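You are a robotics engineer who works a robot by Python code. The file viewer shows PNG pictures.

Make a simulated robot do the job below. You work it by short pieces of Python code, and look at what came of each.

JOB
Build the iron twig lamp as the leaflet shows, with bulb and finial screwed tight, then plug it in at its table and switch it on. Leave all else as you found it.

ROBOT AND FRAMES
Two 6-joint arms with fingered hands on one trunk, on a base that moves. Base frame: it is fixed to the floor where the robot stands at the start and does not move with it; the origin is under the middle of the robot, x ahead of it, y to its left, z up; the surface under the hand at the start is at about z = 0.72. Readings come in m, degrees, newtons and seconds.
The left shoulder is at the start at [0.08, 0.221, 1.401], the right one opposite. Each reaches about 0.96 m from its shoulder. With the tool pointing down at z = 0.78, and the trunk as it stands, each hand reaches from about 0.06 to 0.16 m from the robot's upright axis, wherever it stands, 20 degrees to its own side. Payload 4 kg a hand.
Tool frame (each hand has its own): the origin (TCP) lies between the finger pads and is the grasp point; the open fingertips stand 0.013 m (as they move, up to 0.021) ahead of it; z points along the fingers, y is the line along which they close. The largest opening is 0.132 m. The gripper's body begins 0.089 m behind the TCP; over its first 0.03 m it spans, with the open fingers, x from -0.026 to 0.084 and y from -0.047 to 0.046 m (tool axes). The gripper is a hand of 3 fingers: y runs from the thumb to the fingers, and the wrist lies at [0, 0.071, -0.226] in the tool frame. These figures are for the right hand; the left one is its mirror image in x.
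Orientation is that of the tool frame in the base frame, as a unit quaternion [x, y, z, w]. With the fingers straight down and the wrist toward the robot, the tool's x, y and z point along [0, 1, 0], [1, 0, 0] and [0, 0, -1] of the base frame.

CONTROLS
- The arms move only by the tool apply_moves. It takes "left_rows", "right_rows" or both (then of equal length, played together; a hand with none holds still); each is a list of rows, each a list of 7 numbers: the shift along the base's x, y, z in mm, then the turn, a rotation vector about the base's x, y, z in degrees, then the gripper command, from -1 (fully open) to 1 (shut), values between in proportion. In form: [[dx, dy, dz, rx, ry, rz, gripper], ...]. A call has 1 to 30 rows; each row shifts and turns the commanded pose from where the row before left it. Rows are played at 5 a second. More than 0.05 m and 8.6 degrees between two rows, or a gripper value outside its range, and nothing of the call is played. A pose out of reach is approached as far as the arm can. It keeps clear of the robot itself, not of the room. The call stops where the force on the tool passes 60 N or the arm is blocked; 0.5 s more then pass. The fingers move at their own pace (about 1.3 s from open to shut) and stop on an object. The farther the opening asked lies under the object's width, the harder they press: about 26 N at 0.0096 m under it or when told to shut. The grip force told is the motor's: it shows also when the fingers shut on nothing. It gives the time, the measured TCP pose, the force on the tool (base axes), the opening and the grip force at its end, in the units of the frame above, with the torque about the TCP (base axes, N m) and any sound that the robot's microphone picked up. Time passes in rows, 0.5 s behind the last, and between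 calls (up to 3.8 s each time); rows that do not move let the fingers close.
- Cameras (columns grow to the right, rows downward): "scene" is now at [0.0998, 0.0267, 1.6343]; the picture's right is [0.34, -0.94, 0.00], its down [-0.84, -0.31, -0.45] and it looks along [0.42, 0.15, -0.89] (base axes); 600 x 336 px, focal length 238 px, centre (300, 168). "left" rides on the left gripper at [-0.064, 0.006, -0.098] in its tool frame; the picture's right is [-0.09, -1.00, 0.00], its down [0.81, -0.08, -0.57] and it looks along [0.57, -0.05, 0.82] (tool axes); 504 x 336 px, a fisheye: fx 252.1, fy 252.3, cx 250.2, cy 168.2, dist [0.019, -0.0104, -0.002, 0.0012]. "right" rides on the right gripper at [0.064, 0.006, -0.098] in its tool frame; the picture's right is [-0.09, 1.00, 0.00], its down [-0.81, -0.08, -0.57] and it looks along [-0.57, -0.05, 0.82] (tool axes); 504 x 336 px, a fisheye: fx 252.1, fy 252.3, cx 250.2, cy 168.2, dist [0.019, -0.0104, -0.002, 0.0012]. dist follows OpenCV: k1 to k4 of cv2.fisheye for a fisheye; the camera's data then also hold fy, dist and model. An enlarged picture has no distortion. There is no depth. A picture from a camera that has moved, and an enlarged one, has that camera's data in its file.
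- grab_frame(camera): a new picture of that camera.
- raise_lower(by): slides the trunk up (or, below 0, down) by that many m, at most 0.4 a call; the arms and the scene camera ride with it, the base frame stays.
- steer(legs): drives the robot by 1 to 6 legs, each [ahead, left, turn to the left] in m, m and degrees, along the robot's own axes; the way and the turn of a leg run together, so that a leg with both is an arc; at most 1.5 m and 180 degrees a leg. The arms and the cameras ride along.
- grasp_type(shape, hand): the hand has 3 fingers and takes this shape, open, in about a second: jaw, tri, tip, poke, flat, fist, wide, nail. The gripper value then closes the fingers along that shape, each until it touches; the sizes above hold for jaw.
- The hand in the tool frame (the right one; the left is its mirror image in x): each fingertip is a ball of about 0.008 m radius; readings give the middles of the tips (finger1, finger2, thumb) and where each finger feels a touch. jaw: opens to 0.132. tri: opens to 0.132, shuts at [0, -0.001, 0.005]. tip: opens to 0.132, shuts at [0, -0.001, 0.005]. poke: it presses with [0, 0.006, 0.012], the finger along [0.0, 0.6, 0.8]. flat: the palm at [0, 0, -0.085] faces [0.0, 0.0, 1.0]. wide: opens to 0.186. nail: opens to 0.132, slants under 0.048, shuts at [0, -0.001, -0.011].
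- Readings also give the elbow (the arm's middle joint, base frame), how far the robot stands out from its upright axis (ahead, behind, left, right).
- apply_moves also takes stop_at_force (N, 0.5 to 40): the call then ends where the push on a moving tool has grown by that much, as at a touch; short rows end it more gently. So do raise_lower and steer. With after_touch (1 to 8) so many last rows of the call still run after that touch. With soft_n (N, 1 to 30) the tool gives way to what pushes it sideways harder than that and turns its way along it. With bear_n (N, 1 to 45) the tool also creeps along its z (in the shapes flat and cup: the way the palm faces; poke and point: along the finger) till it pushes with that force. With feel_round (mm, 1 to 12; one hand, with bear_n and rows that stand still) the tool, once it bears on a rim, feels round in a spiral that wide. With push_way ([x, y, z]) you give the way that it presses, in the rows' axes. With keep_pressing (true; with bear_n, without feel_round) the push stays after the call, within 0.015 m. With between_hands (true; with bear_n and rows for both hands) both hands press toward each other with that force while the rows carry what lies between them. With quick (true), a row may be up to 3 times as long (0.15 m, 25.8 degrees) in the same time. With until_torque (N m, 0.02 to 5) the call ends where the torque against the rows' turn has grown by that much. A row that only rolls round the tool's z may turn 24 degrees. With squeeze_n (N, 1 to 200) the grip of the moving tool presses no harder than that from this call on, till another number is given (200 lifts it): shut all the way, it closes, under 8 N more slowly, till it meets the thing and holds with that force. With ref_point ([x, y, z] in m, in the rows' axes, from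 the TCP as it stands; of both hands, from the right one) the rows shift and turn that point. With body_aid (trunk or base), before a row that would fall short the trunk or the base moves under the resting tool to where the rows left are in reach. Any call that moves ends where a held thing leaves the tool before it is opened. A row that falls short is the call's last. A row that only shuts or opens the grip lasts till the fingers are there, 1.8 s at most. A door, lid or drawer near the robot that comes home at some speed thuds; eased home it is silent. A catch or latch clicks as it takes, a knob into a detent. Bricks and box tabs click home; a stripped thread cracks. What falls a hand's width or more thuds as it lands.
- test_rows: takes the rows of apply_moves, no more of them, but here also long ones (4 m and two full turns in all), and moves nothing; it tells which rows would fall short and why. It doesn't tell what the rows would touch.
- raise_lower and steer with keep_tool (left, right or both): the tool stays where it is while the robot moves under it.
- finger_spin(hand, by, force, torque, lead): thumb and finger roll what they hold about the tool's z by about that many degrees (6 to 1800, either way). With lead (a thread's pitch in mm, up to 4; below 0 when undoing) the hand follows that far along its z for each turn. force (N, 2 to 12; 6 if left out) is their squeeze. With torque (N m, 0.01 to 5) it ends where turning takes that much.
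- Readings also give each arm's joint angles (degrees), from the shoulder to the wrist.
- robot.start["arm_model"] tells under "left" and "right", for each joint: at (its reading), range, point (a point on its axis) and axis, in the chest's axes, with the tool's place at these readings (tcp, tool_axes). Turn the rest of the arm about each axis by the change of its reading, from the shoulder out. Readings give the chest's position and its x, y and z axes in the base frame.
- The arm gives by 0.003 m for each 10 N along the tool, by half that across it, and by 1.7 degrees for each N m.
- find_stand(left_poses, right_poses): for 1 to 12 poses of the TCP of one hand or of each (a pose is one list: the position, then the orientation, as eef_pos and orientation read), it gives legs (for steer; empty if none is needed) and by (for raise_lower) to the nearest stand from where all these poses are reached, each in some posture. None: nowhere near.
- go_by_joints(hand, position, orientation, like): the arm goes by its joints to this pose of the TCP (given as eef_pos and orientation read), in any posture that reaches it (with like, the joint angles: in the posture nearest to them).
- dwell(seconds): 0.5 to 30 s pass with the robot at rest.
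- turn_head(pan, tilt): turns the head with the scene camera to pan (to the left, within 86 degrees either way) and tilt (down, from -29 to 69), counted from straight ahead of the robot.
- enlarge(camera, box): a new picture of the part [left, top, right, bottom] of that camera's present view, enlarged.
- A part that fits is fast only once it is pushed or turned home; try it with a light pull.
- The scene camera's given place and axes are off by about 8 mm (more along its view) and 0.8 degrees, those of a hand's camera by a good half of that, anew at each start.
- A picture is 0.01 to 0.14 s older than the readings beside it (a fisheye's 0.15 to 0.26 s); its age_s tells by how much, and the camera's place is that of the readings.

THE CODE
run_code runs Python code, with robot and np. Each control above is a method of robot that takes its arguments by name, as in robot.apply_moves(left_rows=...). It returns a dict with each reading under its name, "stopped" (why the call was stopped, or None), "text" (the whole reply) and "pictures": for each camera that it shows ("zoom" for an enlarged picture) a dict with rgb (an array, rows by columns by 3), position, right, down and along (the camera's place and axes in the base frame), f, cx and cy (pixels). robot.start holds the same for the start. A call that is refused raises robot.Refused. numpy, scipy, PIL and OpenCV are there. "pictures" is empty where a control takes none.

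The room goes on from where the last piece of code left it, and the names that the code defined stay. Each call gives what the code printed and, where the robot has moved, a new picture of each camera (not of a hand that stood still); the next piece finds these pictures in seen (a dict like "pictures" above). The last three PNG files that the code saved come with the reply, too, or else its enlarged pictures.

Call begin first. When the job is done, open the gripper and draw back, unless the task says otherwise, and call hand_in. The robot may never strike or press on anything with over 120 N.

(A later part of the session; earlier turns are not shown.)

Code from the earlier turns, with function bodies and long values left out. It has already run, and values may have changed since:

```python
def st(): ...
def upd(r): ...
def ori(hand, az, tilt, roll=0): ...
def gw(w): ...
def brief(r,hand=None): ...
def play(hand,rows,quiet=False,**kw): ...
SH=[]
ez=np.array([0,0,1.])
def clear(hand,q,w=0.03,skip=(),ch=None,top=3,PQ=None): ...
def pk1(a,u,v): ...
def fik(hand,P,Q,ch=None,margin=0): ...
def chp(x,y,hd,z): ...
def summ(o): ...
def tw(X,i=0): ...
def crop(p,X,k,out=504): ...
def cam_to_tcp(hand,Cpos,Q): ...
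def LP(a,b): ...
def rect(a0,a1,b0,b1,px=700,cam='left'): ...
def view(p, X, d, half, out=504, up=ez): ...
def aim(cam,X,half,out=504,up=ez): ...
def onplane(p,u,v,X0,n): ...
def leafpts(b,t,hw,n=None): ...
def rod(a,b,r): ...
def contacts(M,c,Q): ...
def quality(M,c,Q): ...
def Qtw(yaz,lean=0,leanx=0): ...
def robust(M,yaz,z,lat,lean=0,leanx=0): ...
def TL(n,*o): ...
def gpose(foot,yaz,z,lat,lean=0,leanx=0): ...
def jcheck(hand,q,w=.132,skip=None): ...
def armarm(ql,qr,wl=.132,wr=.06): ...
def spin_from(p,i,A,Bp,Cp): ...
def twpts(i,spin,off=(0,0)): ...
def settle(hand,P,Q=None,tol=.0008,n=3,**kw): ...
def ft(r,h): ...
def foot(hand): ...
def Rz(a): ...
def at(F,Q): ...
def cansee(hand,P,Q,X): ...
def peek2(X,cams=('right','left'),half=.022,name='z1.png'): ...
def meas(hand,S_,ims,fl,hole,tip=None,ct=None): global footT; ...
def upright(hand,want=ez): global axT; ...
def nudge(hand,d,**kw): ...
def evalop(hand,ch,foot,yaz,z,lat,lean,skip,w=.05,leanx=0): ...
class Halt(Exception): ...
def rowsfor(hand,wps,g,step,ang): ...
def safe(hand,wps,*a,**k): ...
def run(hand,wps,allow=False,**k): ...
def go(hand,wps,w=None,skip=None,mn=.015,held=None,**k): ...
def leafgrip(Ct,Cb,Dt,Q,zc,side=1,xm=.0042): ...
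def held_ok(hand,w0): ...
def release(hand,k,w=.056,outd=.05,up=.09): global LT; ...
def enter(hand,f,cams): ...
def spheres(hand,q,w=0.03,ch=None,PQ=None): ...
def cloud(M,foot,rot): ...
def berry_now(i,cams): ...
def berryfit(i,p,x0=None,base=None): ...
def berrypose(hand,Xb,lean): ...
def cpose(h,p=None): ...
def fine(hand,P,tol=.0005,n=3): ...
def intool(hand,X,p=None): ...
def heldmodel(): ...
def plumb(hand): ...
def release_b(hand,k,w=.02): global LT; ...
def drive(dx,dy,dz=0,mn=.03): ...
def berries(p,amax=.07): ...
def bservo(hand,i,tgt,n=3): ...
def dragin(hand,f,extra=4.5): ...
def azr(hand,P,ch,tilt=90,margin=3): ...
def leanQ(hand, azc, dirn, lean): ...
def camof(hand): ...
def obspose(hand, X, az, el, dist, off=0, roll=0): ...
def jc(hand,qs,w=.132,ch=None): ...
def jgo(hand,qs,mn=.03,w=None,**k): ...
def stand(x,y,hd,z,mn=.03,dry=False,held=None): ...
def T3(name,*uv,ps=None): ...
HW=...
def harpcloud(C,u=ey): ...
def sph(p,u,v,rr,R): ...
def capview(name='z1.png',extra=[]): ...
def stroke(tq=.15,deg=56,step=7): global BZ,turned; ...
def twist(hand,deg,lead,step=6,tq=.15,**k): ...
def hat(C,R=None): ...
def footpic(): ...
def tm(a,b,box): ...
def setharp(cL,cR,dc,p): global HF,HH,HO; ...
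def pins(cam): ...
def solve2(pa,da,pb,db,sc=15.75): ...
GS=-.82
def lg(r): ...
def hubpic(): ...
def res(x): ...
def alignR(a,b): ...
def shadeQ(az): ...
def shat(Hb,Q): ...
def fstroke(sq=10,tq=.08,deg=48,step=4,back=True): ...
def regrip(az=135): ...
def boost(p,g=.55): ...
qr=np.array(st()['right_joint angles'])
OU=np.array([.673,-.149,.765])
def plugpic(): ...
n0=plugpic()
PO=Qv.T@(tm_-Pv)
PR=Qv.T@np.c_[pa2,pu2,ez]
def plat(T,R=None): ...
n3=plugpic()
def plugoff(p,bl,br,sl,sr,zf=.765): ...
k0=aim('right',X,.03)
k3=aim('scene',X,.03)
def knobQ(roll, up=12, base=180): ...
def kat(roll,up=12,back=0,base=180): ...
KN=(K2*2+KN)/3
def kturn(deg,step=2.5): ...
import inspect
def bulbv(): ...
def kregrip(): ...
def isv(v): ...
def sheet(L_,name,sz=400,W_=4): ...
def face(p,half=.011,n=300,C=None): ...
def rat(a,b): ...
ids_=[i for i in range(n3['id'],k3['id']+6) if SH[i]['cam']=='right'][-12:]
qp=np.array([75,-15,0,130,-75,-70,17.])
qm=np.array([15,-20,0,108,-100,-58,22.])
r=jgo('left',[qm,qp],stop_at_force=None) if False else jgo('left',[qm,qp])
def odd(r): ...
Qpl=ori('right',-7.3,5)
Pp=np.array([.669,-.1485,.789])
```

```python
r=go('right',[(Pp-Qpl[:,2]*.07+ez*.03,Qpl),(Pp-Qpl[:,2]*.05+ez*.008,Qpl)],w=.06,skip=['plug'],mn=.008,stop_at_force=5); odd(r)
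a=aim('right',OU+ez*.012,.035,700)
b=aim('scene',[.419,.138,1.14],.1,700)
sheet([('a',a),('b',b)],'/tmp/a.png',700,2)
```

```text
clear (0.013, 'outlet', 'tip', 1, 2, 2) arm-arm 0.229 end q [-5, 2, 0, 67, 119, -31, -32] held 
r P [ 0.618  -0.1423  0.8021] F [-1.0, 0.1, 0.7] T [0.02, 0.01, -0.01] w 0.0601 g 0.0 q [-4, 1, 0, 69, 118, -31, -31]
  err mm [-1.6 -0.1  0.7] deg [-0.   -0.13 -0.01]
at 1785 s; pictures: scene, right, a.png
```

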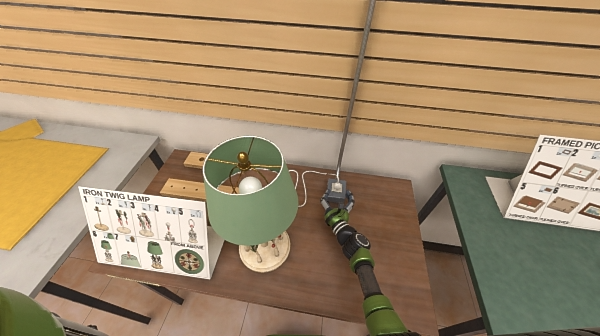

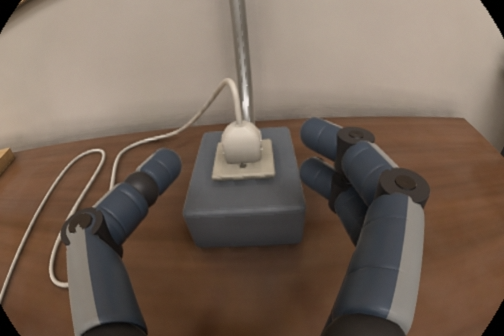

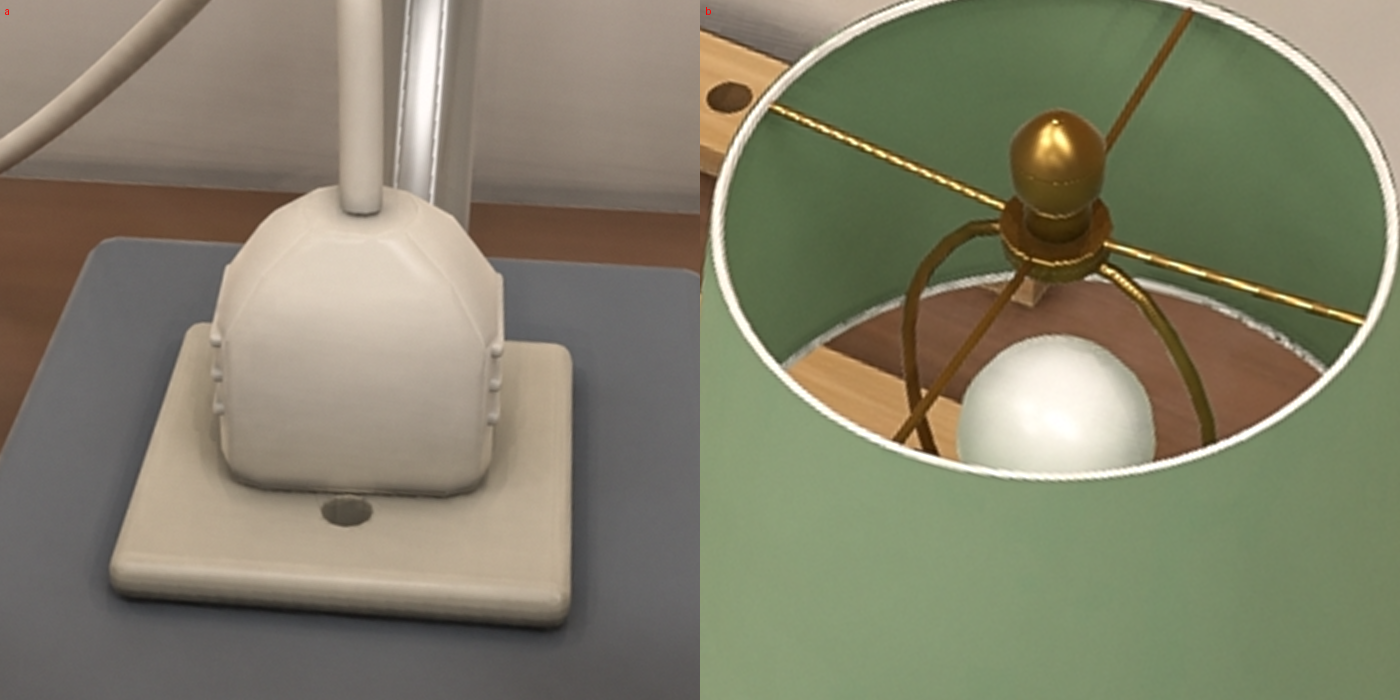

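```python
Pp=np.array([.668,-.1480,.7895])
r=go('right',[(Pp+ez*.004,Qpl),(Pp,Qpl)],w=.06,skip=['plug','outlet'],mn=.004,stop_at_force=4); odd(r)
r=play('right',[[0,0,0,0,0,0,1]]*6,squeeze_n=15); odd(r); print(r['right_touch'])
a=aim('right',OU+ez*.012,.028,600)
r=play('right',[[0,0,-.7,0,0,0,1]]*10,stop_at_force=20); odd(r)
b=aim('right',OU+ez*.012,.028,600)
c=aim('scene',[.419,.138,1.14],.1,600)
sheet([('a',a),('b',b),('c',c)],'/tmp/a.png',600,3)
```

```text
clear (0.031, 'table', 'wrist', 1, 1, 1) arm-arm 0.234 end q [-4, 12, 0, 52, 124, -35, -39] held 
r P [ 0.6671 -0.1467  0.7888] F [0.1, 0.0, 0.2] T [0.05, 0.0, -0.03] w 0.0601 g 0.1 q [-3, 11, 0, 54, 123, -35, -38]
  err mm [-0.9  1.3 -0.7] deg [-0.17 -0.28  0.  ]
r P [ 0.6687 -0.1479  0.7895] F [0.8, 1.3, -0.9] T [0.05, 0.03, -0.01] w 0.0162 g 10.5 q [-3, 11, 0, 54, 123, -35, -38]
[[0.0047, 0.0046, 0.0055], [-0.0122, 0.0125, 0.0053], [-0.0027, -0.0136, 0.0039]]
r P [ 0.669  -0.1465  0.7886] F [-2.0, 0.9, 11.5] T [0.06, -0.03, -0.02] w 0.0162 g 15.2 q [-3, 12, 0, 52, 124, -36, -39]
at 1794 s; pictures: scene, right, a.png
```

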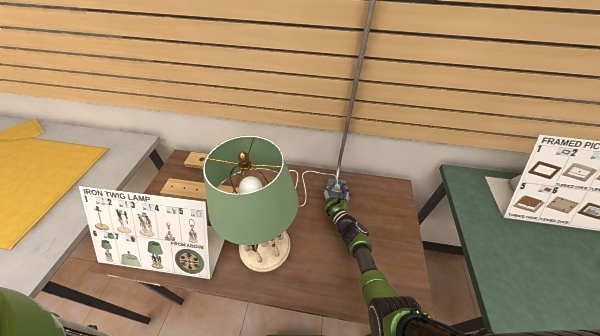

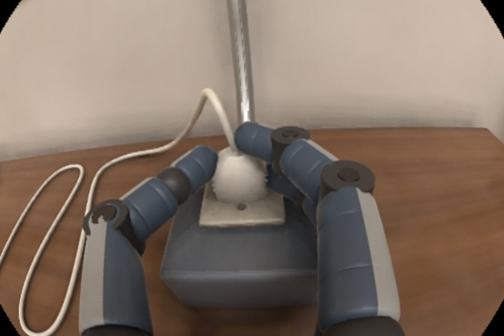

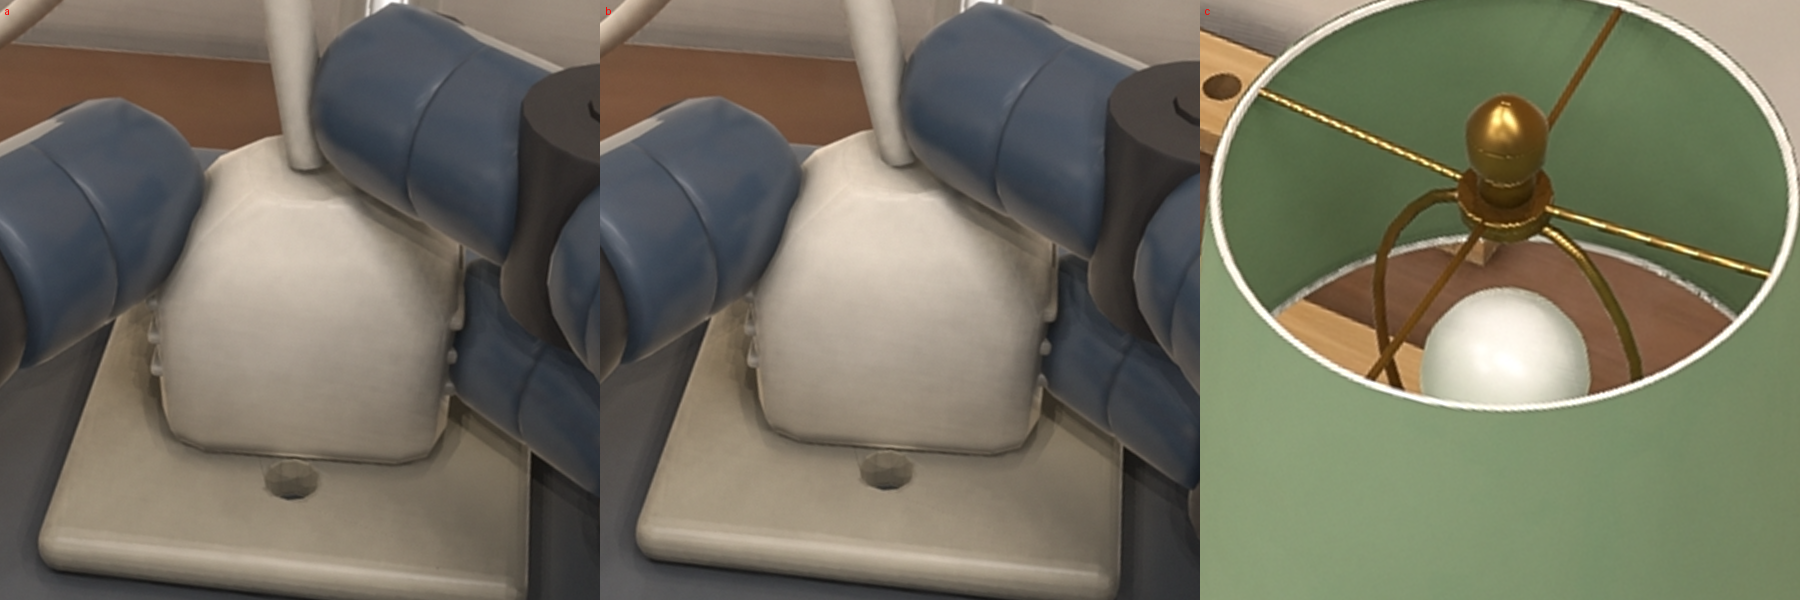

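```python
r=play('right',[[0,0,-.8,0,0,0,1]]*13,stop_at_force=17); odd(r)
b=aim('right',OU+ez*.012,.028,600)
c=aim('scene',[.419,.138,1.14],.1,600)
r=robot.dwell(seconds=.5);upd(r);brief(r,'right')
sheet([('b',b),('c',c)],'/tmp/a.png',600,2)
```

```text
r P [ 0.6694 -0.1463  0.7886] F [-6.6, 0.2, 8.5] T [0.05, 0.03, 0.0] w 0.0162 g 15.0 q [-3, 12, 0, 50, 126, -37, -42]
STOPPED: stopped in row 13 (right hand): the force on the tool changed by as much as was asked; the commanded pose now lies on the row's line, as far along as the tool got
   ! ["stopped in row 13 (right hand): the force on the tool changed by as much as was asked; the commanded pose now lies on the row's line, as far along as the tool got"]
r P [ 0.6695 -0.1463  0.7886] F [-7.5, 0.3, 8.2] T [0.08, 0.02, -0.08] w 0.0162 g 14.4 q [-3, 12, 0, 50, 126, -37, -42]
at 1798 s; pictures: scene, a.png
```

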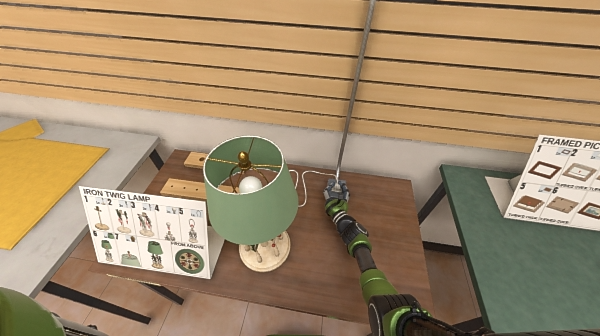

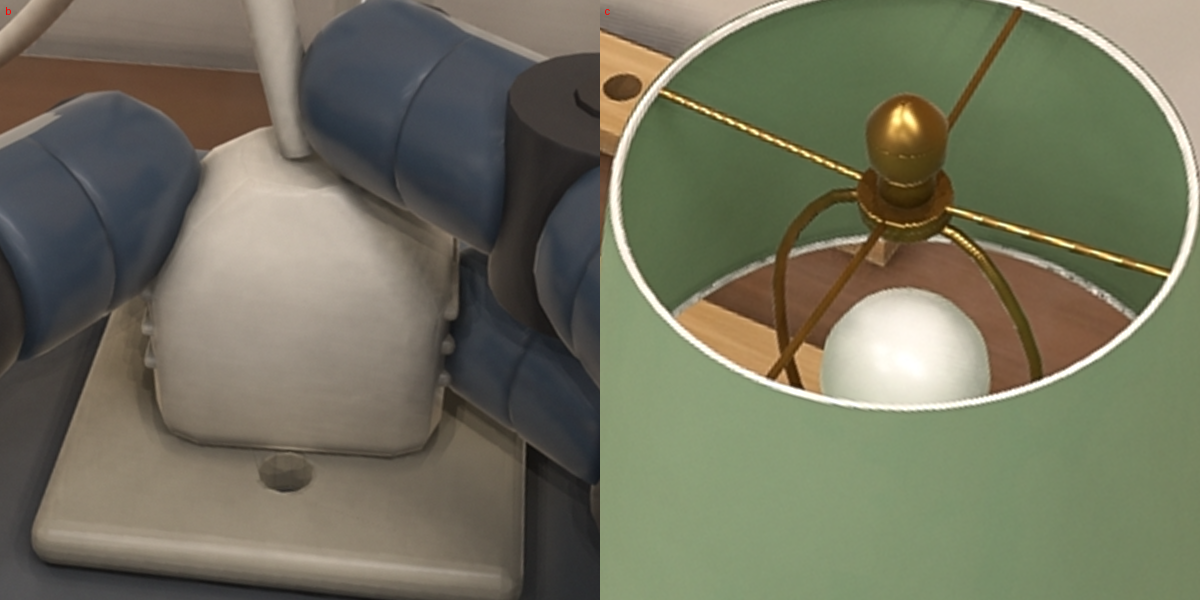

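```python
r=play('right',[[0,0,1.0,0,0,0,1]]*2+[[0,0,0,0,0,0,gw(.05)]]*5); odd(r)
def pz(P_,Q_):
    z=Q_[:,2];el=-np.degrees(np.arcsin(z[2]));x=Q_[:,0]
    return f"({P_[0]:.4f},{P_[1]:.4f},{P_[2]:.4f}) zaz{np.degrees(np.arctan2(z[1],z[0])):.0f} el{el:.0f} xaz{np.degrees(np.arctan2(x[1],x[0])):.0f}"
last={'left':None,'right':None}
for i in range(596,890):
    p=SH[i];t=p.get('tool')
    if not t: continue
    s=''
    for h in ['left','right']:
        if last[h] is None or np.linalg.norm(t[h][0]-last[h][0])>.003 or np.abs(t[h][1]-last[h][1]).max()>.03:
            s+=' '+h[0]+pz(*t[h]);last[h]=t[h]
    if s: print(i,p['cam'][0],s)
print([(i,SH[i]['position'].round(2).tolist()) for i in range(520,890) if SH[i]['cam']=='scene'][::2])
```

```text
r P [ 0.6717 -0.1487  0.787 ] F [0.2, -0.1, 0.4] T [0.0, -0.02, 0.01] w 0.0502 g 0.1 q [-3, 12, 0, 50, 126, -37, -42]
596 l  l(0.8214,0.3827,0.9785) zaz138 el90 xaz-85 r(0.4631,-0.0427,1.1745) zaz5 el5 xaz5
600 r  r(0.5594,0.0410,1.1296) zaz40 el5 xaz40
602 l  l(0.8207,0.3854,0.9472) zaz93 el90 xaz-85
606 l  l(0.8217,0.3839,0.9266) zaz93 el90 xaz-85
618 l  l(0.8211,0.3838,0.9766) zaz138 el90 xaz-85
622 l  l(0.8207,0.3833,1.0146) zaz138 el90 xaz-85
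630 l  l(0.5542,0.1795,1.1956) zaz173 el82 xaz-100 r(0.2954,-0.1004,1.1693) zaz8 el5 xaz9
645 l  l(0.4893,0.1274,1.1905) zaz168 el77 xaz-100 r(0.3250,0.1174,1.0230) zaz15 el-1 xaz-161
649 l  l(0.4163,0.1384,1.1904) zaz167 el76 xaz-101
653 r  l(0.4164,0.1384,1.1844) zaz167 el76 xaz-101
659 r  r(0.3450,0.0757,1.0186) zaz42 el-3 xaz-143
663 r  l(0.4111,0.1372,1.1846) zaz167 el76 xaz-101
669 r  r(0.3236,0.1344,1.0194) zaz5 el-3 xaz-179
673 r  l(0.4135,0.1390,1.1837) zaz165 el76 xaz-102
679 r  r(0.3442,0.0759,1.0193) zaz42 el-3 xaz-137
695 r  l(0.4117,0.1383,1.1663) zaz165 el76 xaz-102
701 l  l(0.4167,0.1387,1.2314) zaz-91 el90 xaz-92 r(0.3285,0.0826,1.1987) zaz35 el-10 xaz-144
707 l  l(0.4147,0.1392,1.2405) zaz-91 el90 xaz-92
715 l  l(0.4196,0.1363,1.2257) zaz89 el90 xaz-92
719 l  l(0.4194,0.1389,1.2056) zaz107 el90 xaz-92
725 l  l(0.4190,0.1383,1.2448) zaz89 el90 xaz-92
735 r  l(0.5453,0.5103,1.3042) zaz45 el-18 xaz157 r(0.4174,-0.2576,0.9911) zaz-23 el90 xaz-46
737 r  r(0.4168,-0.2582,0.9230) zaz157 el90 xaz-46
740 r  r(0.4178,-0.2592,0.8574) zaz157 el90 xaz-46
741 r  r(0.4181,-0.2583,0.8716) zaz157 el90 xaz-46
748 r  r(0.4185,-0.2579,0.8581) zaz94 el90 xaz-46
750 r  r(0.4199,-0.2578,0.8761) zaz94 el90 xaz-46
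755 r  l(0.5453,0.5105,1.3079) zaz45 el-18 xaz158 r(0.4182,-0.2581,0.8811) zaz94 el90 xaz-46
758 r  r(0.5683,-0.2712,1.3492) zaz-156 el84 xaz-46
759 l  l(0.3947,0.3821,1.2972) zaz-76 el52 xaz-71 r(0.3908,-0.0794,1.3497) zaz-156 el84 xaz-46
763 l  r(0.4217,0.1401,1.1941) zaz-159 el85 xaz-46
769 l  r(0.4228,0.1379,1.1767) zaz-159 el85 xaz-46
775 l  r(0.4223,0.1378,1.1589) zaz-159 el85 xaz-46
789 l  r(0.4175,0.1402,1.2232) zaz-0 el90 xaz-46
795 l  r(0.4204,0.1386,1.2103) zaz-0 el90 xaz-46
797 l  r(0.4204,0.1387,1.2647) zaz-23 el90 xaz-46
801 l  l(0.8120,0.3019,1.0103) zaz-128 el90 xaz-75 r(0.4861,-0.2017,1.2190) zaz0 el5 xaz-6
803 l  l(0.8112,0.3021,0.8662) zaz-101 el90 xaz-75 r(0.4854,-0.2011,1.0773) zaz-0 el5 xaz-5
807 l  l(0.8094,0.2963,0.8016) zaz97 el90 xaz-75
813 l  l(0.8113,0.2996,0.7710) zaz97 el90 xaz-75
819 l  l(0.8120,0.2994,0.7814) zaz97 el90 xaz-75
823 r  l(0.4186,0.1364,1.2401) zaz-111 el90 xaz-42 r(0.2793,0.0577,1.2346) zaz32 el-8 xaz-147
829 r  l(0.4214,0.1381,1.2339) zaz-111 el90 xaz-42
833 r  l(0.4193,0.1383,1.2259) zaz-111 el90 xaz-42
837 r  l(0.4204,0.1364,1.2255) zaz121 el90 xaz-82
849 r  l(0.4209,0.1381,1.2240) zaz161 el87 xaz-81
855 r  l(0.4213,0.1388,1.2226) zaz-110 el90 xaz-40
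861 r  l(0.4211,0.1387,1.2226) zaz155 el90 xaz-86
863 r  l(0.4211,0.1381,1.2216) zaz113 el90 xaz-45
867 r  l(0.4215,0.1386,1.2215) zaz140 el90 xaz-79
869 l  l(0.4214,0.1377,1.2214) zaz-68 el90 xaz-45
883 r  l(0.4203,0.1372,1.2617) zaz139 el90 xaz-45
885 r  l(0.4210,0.3281,1.2743) zaz-80 el90 xaz-70 r(0.2501,-0.1591,1.1198) zaz10 el20 xaz10
[(520, [0.1, 0.29, 1.74]), (538, [0.15, 0.2, 1.69]), (540, [0.06, 0.14, 1.83]), (733, [-0.03, 0.23, 1.82]), (746, [0.07, 0.07, 1.82]), (761, [-0.11, 0.27, 1.82]), (767, [-0.11, 0.27, 1.82]), (773, [-0.11, 0.27, 1.82]), (779, [-0.11, 0.27, 1.82]), (787, [-0.11, 0.27, 1.82]), (793, [-0.11, 0.27, 1.82]), (805, [0.15, 0.28, 1.68]), (811, [0.15, 0.28, 1.68]), (827, [-0.18, 0.19, 1.82]), (889, [-0.18, 0.19, 1.82])]
at 1800 s; pictures: scene, right
```

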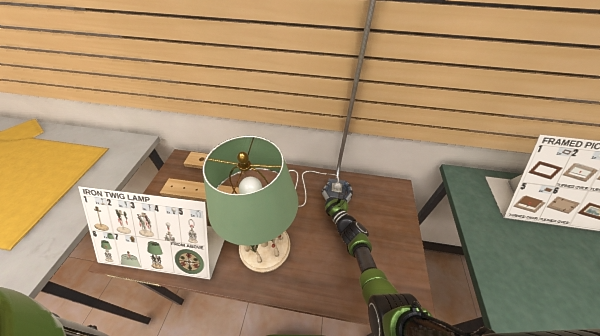

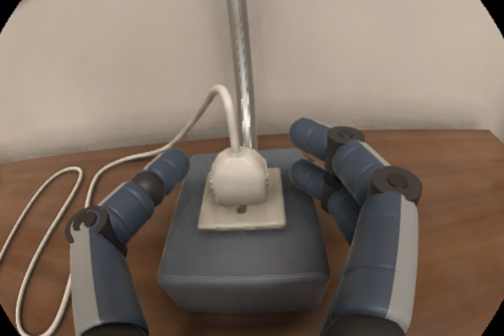

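```python
r=go('right',[(np.array([.669,-.1480,.7855]),Qpl)],w=.05,skip=['plug','outlet'],mn=.004,stop_at_force=4); odd(r)
r=play('right',[[0,0,0,0,0,0,1]]*8,squeeze_n=26); odd(r); print(r['right_touch'])
a=aim('right',OU+ez*.012,.028,600)
for i in range(8):
    r=play('right',[[0,0,1,0,0,0,1]]*2); odd(r)
    if 'heard' in r['text'] or r['stopped'] or r['right_eef_pos'][2]>.792: break
b=aim('right',OU+ez*.012,.028,600)
sheet([('a',a),('b',b)],'/tmp/a.png',600,2)
```

```text
clear (0.027, 'table', 'wrist', 0, 1, 1) arm-arm 0.247 end q [-3, 13, 0, 50, 125, -36, -40] held 
r P [ 0.6681 -0.147   0.7861] F [0.2, 0.6, -0.4] T [0.0, 0.0, 0.0] w 0.0502 g 0.0 q [-3, 12, 0, 52, 124, -36, -39]
  err mm [-0.9  1.   0.6] deg [-0.23 -0.11  0.25]
r P [ 0.6696 -0.1478  0.7877] F [2.0, 1.0, 2.6] T [0.02, -0.01, -0.04] w 0.0198 g 25.8 q [-3, 12, 0, 52, 124, -36, -39]
[[0.0071, 0.0057, 0.0045], [-0.0126, 0.0133, 0.0046], [-0.0019, -0.0138, 0.0029]]
r P [ 0.6695 -0.1478  0.788 ] F [4.5, 0.8, -1.4] T [0.03, -0.01, -0.05] w 0.0196 g 26.0 q [-3, 12, 0, 53, 124, -35, -38]
r P [ 0.6703 -0.1467  0.788 ] F [4.0, 0.3, -6.3] T [0.08, 0.02, -0.03] w 0.0196 g 25.4 q [-3, 11, 0, 54, 123, -35, -37]
r P [ 0.6702 -0.1468  0.7882] F [6.1, 0.3, -8.1] T [0.02, 0.01, -0.02] w 0.0195 g 26.3 q [-3, 11, 0, 54, 123, -35, -37]
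r P [ 0.6682 -0.1478  0.7934] F [0.5, 0.4, -0.3] T [0.0, -0.01, 0.01] w 0.0195 g 18.9 q [-3, 11, 0, 55, 122, -34, -36]
heard pop
   ! ['heard: pop']
at 1807 s; pictures: scene, right, a.png
```

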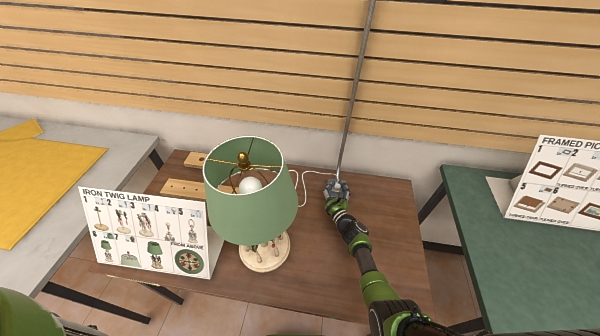

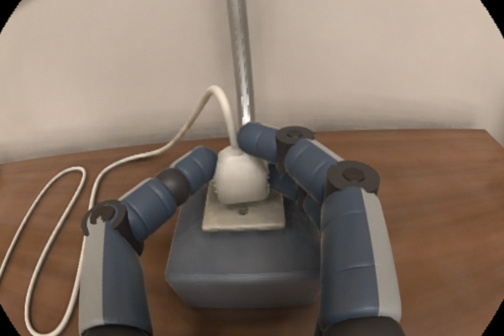

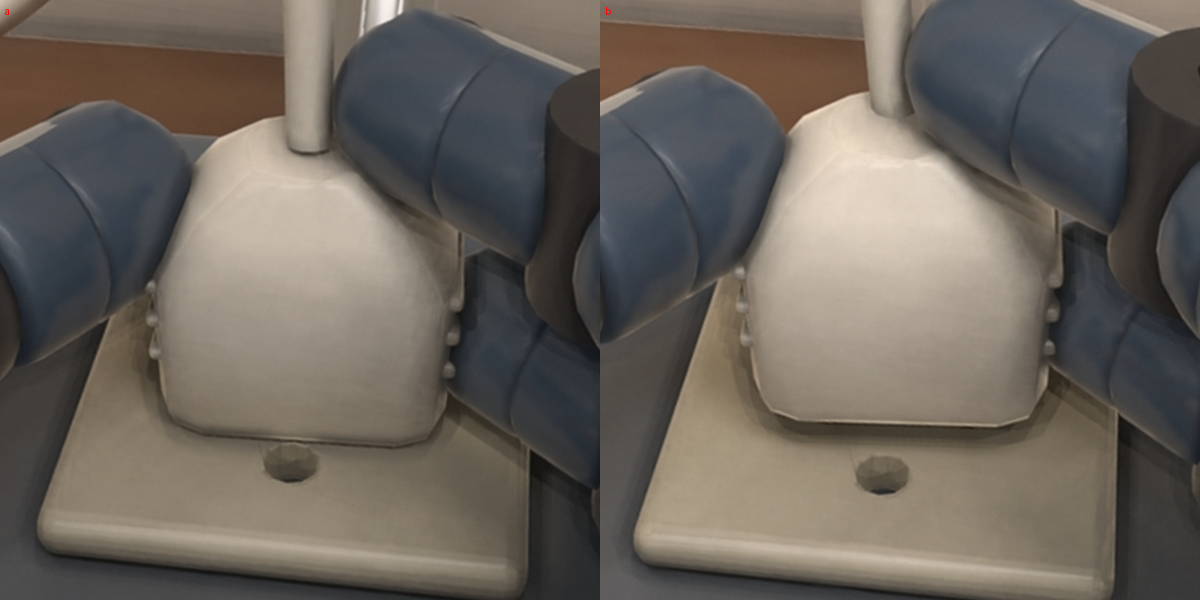

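```python
for i in range(14):
    r=play('right',[[0,0,-1,0,0,0,1]]*2); odd(r)
    if 'heard' in r['text'] or r['stopped'] or r['right_contact_force'][2]>27: break
b=aim('right',OU+ez*.012,.028,600)
c=aim('scene',[.419,.138,1.14],.1,600)
sheet([('b',b),('c',c)],'/tmp/a.png',600,2)
```

```text
r P [ 0.6682 -0.1472  0.7916] F [-0.4, -0.3, -0.5] T [-0.02, -0.02, 0.04] w 0.0195 g 18.1 q [-3, 11, 0, 55, 122, -34, -36]
r P [ 0.6684 -0.1473  0.7906] F [0.3, -0.2, -1.2] T [-0.02, 0.0, -0.01] w 0.0195 g 18.4 q [-3, 11, 0, 54, 123, -35, -37]
r P [ 0.6706 -0.1464  0.7882] F [2.6, 0.5, -0.7] T [0.08, -0.01, 0.0] w 0.0195 g 26.2 q [-3, 11, 0, 53, 123, -35, -38]
heard snap
   ! ['heard: snap']
at 1809 s; pictures: scene, right, a.png
```

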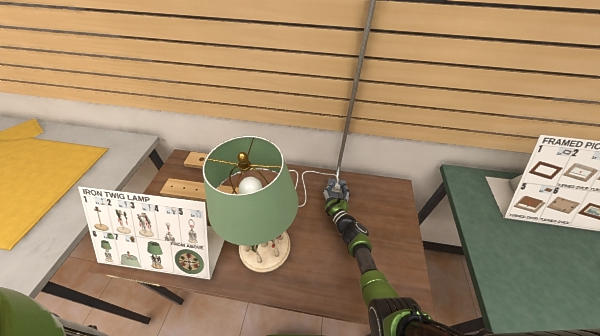

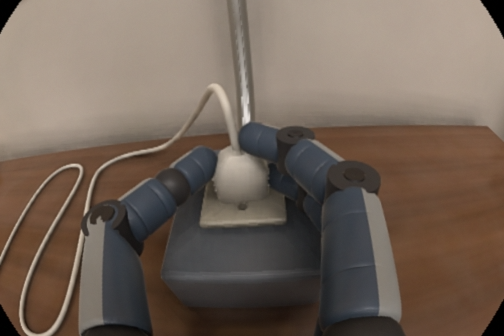

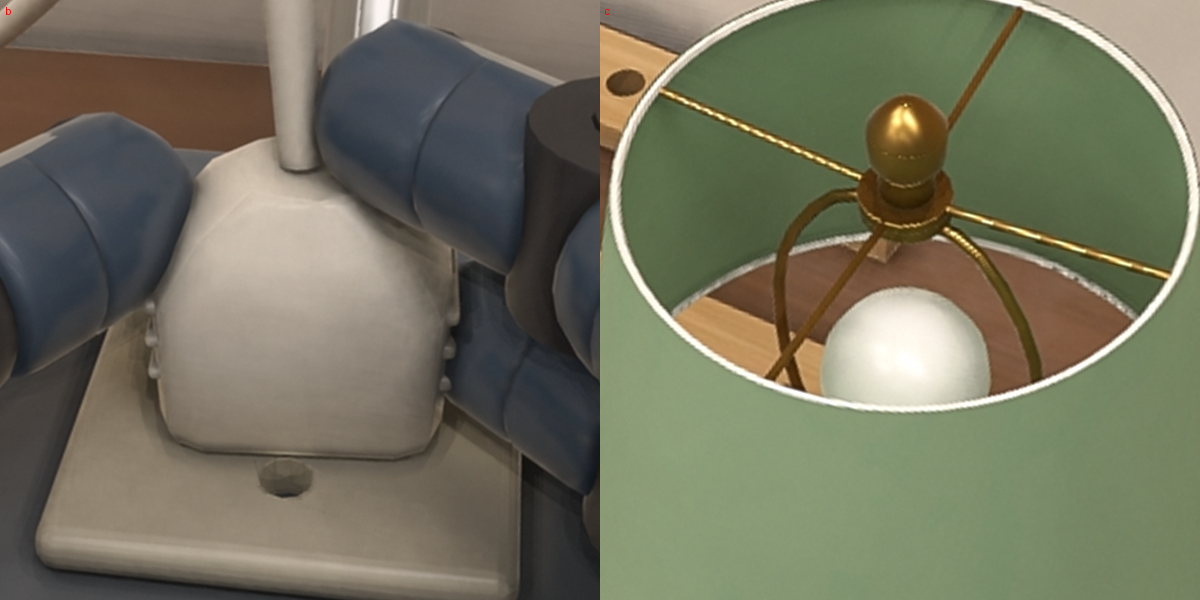

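```python
r=play('right',[[0,0,0,0,0,0,gw(.055)]]*6); odd(r)
r=go('right',[(np.array([.669,-.148,.795]),Qpl),(np.array([.60,-.14,.82]),Qpl),(np.array([.55,-.23,.97]),ori('right',15,0))],w=.055,skip=['plug','outlet'],mn=.004,stop_at_force=4); odd(r)
for k in ['SLL','SLR','HF','HO','HW','HL','HR','HT','HC','HCn','HPn','HFN','HUB','SHC','SHT','SO','SN','FO','FXY','FZ','WT','LC','LT']:
    v=globals()[k];print(k,np.round(v,4).tolist() if isinstance(v,np.ndarray) and v.size<20 else (v if not isinstance(v,np.ndarray) else v.shape))
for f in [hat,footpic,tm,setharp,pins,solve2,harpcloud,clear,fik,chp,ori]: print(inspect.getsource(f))
sheet([(i,SH[i]) for i in [604,624,646,655,661,671,681,697,823,825,831,884]],'/tmp/old.png',400,4)
```

```text
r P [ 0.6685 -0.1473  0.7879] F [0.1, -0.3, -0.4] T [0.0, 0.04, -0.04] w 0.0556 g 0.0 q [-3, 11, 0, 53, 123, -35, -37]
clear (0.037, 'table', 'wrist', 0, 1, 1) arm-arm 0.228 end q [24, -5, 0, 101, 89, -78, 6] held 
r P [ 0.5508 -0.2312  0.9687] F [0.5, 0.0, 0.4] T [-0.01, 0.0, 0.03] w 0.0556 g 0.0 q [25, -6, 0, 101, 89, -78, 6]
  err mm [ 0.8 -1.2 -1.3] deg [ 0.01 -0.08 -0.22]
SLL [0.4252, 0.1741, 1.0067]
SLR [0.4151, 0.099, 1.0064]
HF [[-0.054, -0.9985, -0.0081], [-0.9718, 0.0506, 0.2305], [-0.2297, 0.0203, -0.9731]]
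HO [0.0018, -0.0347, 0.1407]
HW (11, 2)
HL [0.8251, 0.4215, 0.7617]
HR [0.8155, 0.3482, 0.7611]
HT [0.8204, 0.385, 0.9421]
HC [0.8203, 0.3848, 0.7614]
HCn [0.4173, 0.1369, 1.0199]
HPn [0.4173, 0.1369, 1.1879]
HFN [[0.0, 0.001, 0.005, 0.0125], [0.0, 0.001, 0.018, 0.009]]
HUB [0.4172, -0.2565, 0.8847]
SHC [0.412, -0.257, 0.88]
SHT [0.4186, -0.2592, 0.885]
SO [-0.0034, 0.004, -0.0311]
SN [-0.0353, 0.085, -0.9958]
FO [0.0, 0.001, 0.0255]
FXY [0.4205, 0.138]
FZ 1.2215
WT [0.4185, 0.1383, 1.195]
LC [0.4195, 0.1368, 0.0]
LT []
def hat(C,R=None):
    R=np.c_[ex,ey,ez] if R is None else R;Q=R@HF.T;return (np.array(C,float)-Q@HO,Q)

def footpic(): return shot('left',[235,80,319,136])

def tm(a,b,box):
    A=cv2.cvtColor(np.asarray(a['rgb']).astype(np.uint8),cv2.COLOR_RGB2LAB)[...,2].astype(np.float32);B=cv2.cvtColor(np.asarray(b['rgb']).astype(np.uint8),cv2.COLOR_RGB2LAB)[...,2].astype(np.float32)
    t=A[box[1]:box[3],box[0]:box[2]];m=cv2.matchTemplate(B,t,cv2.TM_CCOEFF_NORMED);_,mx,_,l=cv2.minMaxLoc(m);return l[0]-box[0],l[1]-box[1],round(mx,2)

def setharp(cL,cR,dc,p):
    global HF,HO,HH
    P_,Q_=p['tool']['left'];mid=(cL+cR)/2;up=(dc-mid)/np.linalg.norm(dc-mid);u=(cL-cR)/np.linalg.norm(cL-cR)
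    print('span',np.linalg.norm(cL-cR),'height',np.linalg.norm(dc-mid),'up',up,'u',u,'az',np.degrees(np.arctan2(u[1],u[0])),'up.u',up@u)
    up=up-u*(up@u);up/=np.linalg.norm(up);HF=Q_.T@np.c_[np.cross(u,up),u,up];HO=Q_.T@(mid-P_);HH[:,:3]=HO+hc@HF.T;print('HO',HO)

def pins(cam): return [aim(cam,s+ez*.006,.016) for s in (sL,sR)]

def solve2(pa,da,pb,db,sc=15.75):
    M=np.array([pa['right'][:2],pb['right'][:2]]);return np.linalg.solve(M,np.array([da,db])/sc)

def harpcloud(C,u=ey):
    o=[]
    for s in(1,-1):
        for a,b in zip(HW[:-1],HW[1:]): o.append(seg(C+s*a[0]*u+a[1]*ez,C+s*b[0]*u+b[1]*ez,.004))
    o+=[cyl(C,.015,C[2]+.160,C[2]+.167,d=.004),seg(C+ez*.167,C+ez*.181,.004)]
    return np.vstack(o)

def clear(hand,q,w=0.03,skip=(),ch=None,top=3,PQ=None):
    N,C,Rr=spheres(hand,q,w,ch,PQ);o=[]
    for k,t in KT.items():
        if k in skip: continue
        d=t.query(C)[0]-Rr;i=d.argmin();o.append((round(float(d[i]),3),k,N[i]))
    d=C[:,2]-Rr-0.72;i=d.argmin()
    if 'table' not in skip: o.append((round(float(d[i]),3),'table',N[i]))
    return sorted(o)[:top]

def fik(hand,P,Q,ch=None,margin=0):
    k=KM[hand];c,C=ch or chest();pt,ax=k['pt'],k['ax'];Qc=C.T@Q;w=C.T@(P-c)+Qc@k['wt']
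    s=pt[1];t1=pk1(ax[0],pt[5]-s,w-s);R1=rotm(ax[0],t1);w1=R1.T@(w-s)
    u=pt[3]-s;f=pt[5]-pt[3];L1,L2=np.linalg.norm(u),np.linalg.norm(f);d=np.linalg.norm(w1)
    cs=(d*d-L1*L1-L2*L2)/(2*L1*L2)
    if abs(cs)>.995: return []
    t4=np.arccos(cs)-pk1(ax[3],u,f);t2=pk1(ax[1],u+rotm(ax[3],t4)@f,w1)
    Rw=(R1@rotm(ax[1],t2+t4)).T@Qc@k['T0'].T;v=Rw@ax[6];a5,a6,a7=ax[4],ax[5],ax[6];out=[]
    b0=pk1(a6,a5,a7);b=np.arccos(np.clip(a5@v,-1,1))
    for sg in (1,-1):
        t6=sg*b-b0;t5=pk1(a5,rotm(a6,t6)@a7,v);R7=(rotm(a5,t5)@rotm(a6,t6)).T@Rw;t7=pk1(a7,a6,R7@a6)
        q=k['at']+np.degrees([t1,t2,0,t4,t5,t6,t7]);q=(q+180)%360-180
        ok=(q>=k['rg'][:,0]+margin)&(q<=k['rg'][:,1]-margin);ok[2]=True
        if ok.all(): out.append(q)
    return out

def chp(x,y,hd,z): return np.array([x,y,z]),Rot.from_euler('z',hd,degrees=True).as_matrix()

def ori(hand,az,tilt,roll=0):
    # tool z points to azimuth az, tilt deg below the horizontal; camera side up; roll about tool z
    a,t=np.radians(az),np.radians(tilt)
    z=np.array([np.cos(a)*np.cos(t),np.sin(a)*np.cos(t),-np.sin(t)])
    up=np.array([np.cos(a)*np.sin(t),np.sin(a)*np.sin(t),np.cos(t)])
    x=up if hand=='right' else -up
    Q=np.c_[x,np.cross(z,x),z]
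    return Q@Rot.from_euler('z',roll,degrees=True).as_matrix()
at 1822 s; pictures: scene, right, old.png
```

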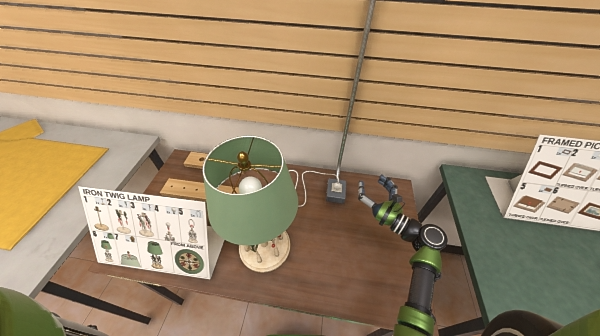

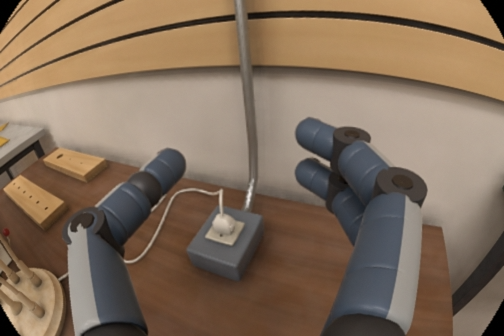

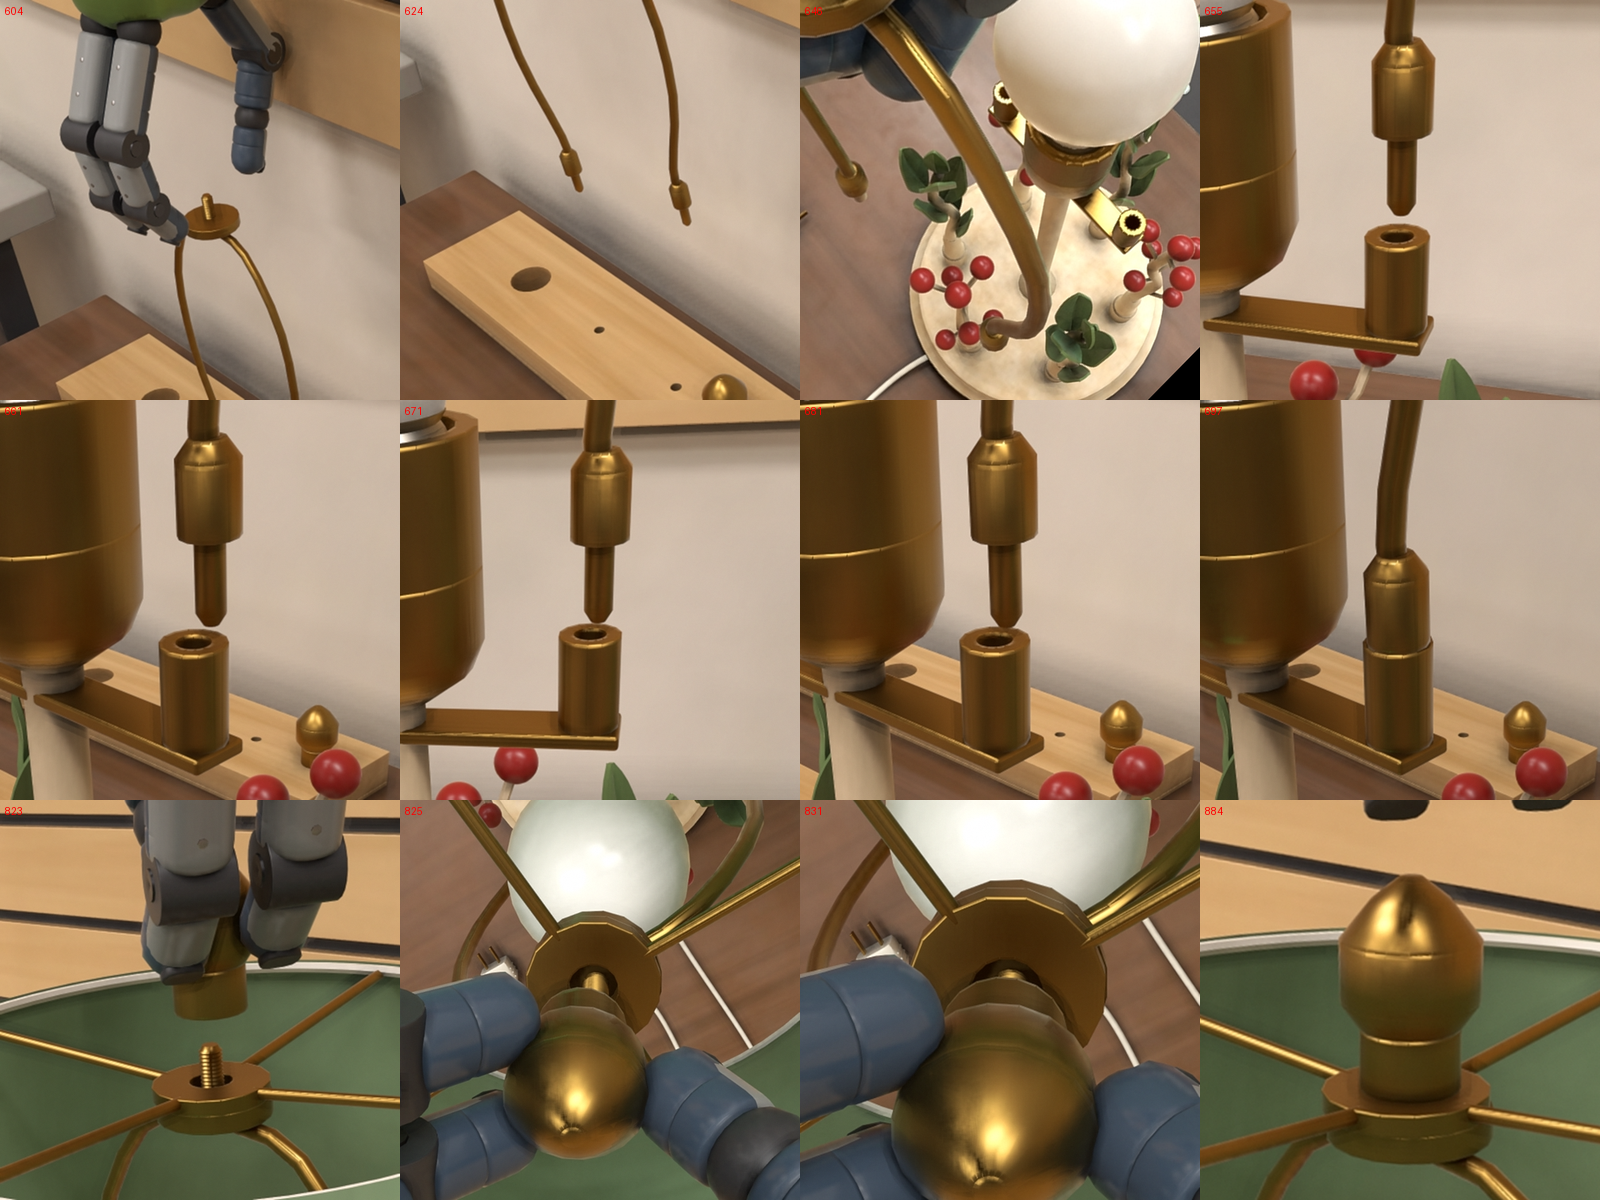

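```python
sheet([(i,SH[i]) for i in [739,740,741,743,747,748,751,755,757,758,762,764,768,774,780,788,790,794,796,798]],'/tmp/old.png',360,5)
print(np.round(HW,4).tolist(), np.round(GS,4) if isinstance(GS,np.ndarray) else GS)
```

```text
[[0.0375, -0.012], [0.0375, 0.0], [0.0447, 0.028], [0.0503, 0.056], [0.051, 0.085], [0.0478, 0.11], [0.043, 0.125], [0.034, 0.141], [0.025, 0.1525], [0.016, 0.157], [0.0, 0.158]] -0.82
at 1822 s; pictures: old.png
```

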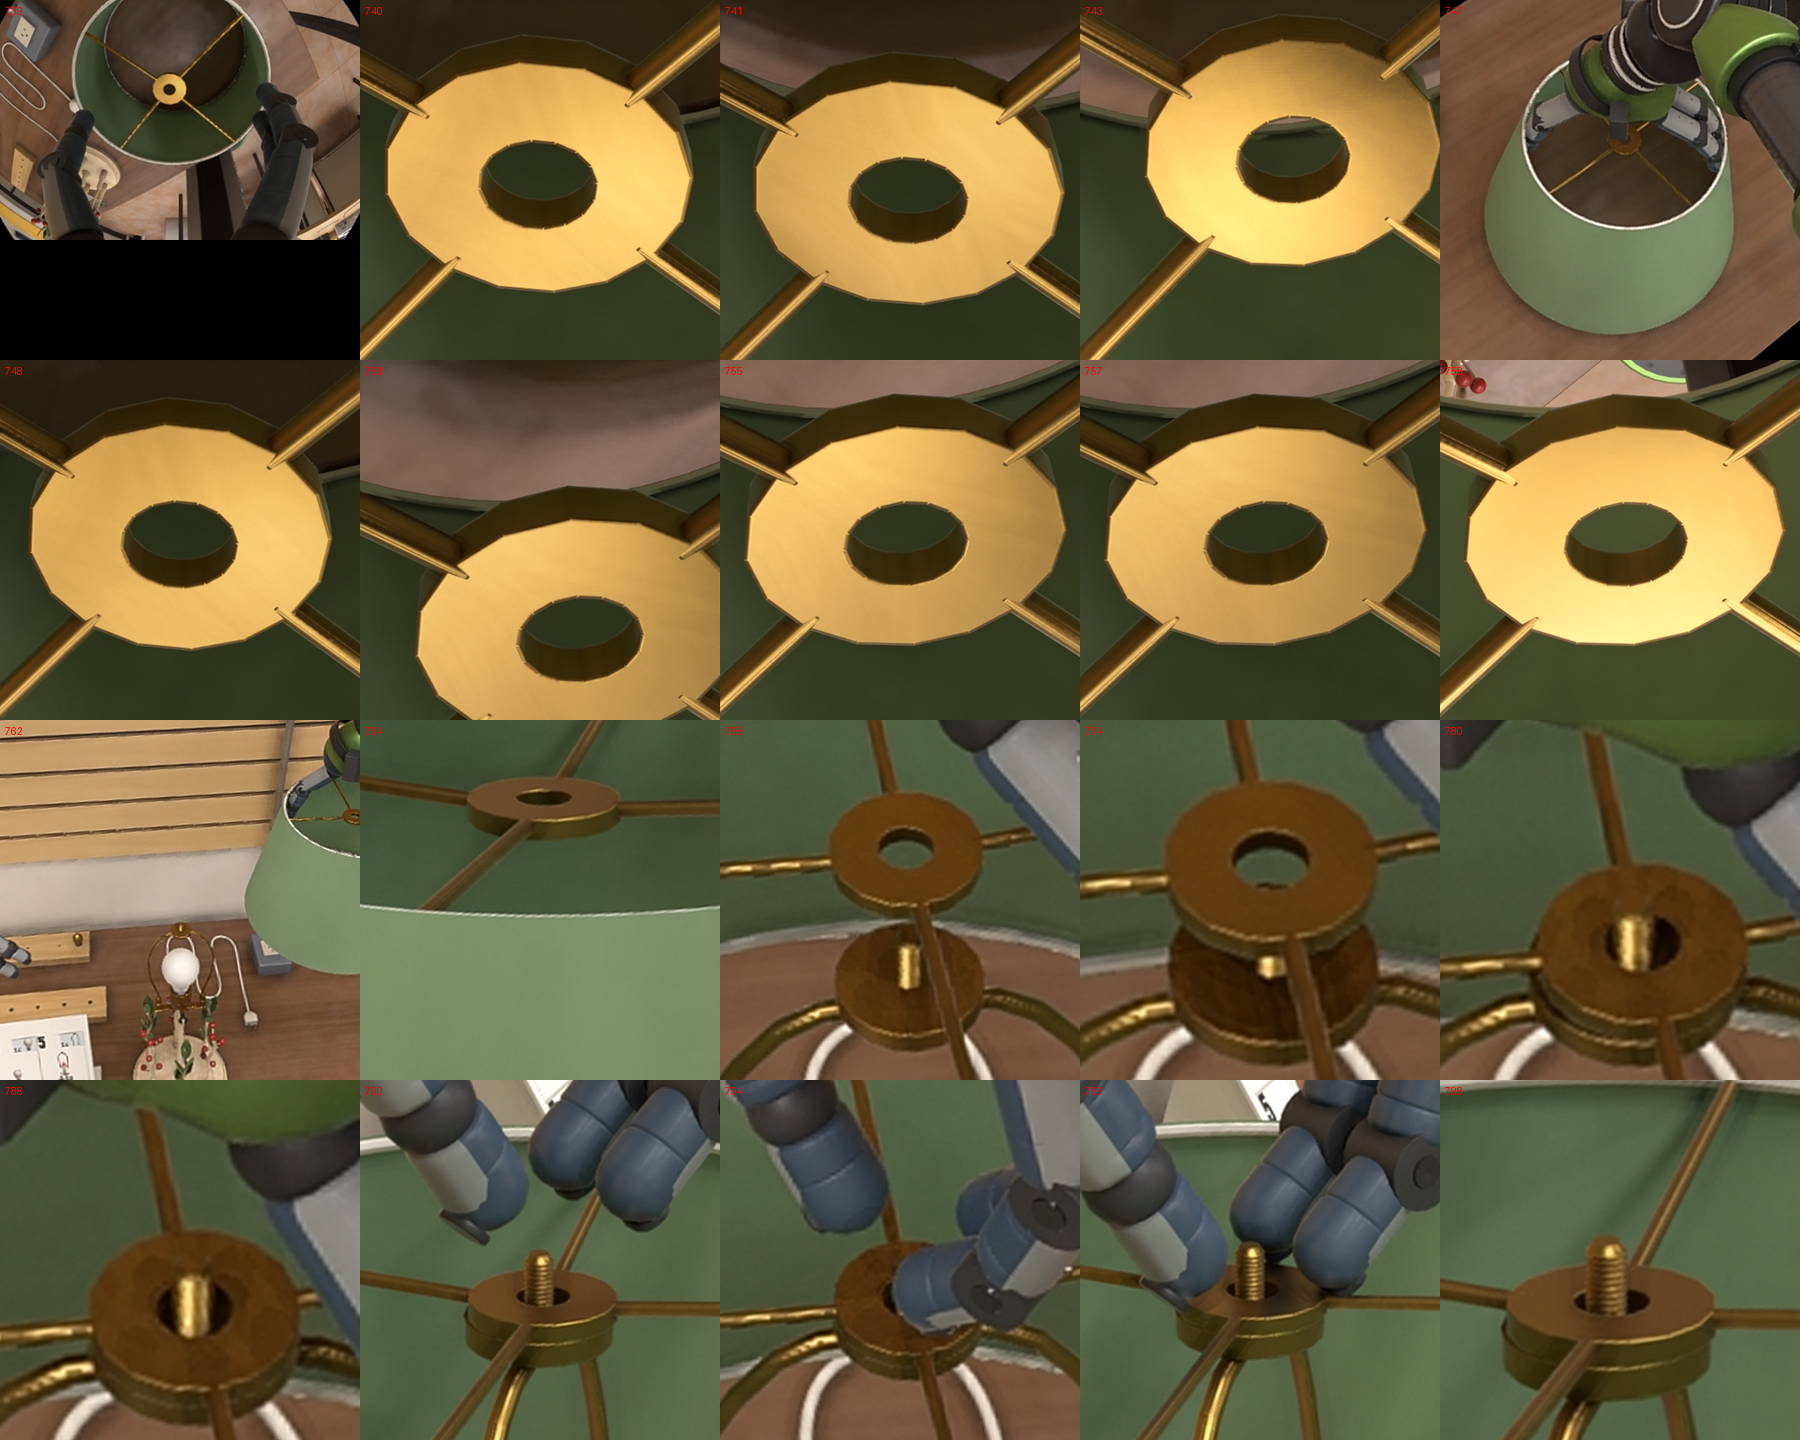

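```python
stand(-.27,0,0,1.35)
qa_=sorted(fik('left',*kat(0,17,.13)),key=lambda q:np.abs(q-np.array([-25,-20,0,104,-108,-62,26])).max())[0];print(qa_.round())
r=jgo('left',[qm,qa_]); odd(r)
r=go('left',[kat(0,17,.03)],w=.029,mn=.005,skip=['stem'],stop_at_force=4); odd(r)
a=aim('left',KN,.02)
```

```text
stand clear (0.165, 'plug', 'tip', 'right', 0)
[-0.2748, -0.0031, 1.1] [-0.2757, 0.0007, 1.351]
l P [-0.2696  0.6669  1.137 ] F [0.2, -0.1, 0.2] T [-0.02, -0.02, -0.03] w 0.029 g 0.0 q [76, -15, 0, 130, -75, -69, 17]
r P [ 0.3258 -0.2311  0.9696] F [-0.2, -1.2, 0.0] T [0.04, 0.02, 0.01] w 0.0556 g 0.1 q [25, -6, 0, 101, 89, -78, 6]
[ -25.  -18.    0.  102. -109.  -61.   27.]
min (0.06, 'shade', 'tip') 24 26 aa 0.231 end (0.062, 'shade', 'tip')
l P [0.2471 0.162  0.9731] F [1.4, -0.3, 0.1] T [0.03, -0.04, -0.01] w 0.029 g 0.0 q [-26, -19, 0, 103, -109, -62, 26]
  err mm [-3.3  0.3  1.4] deg [-0.07 -0.1   0.08]
clear (0.022, 'shade', 'fing', 0, 7, 8) arm-arm 0.258 end q [-20, -5, 0, 95, -106, -54, 21] held 
l P [0.347  0.1473 0.9993] F [0.0, 0.0, 0.0] T [0.0, 0.02, 0.02] w 0.029 g 0.0 q [-21, -6, 0, 95, -106, -55, 21]
  err mm [ 1.8 -2.3 -1.6] deg [ 0.05 -0.04 -0.16]
at 1834 s; pictures: scene, right, left, 3331_zoom.png
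```

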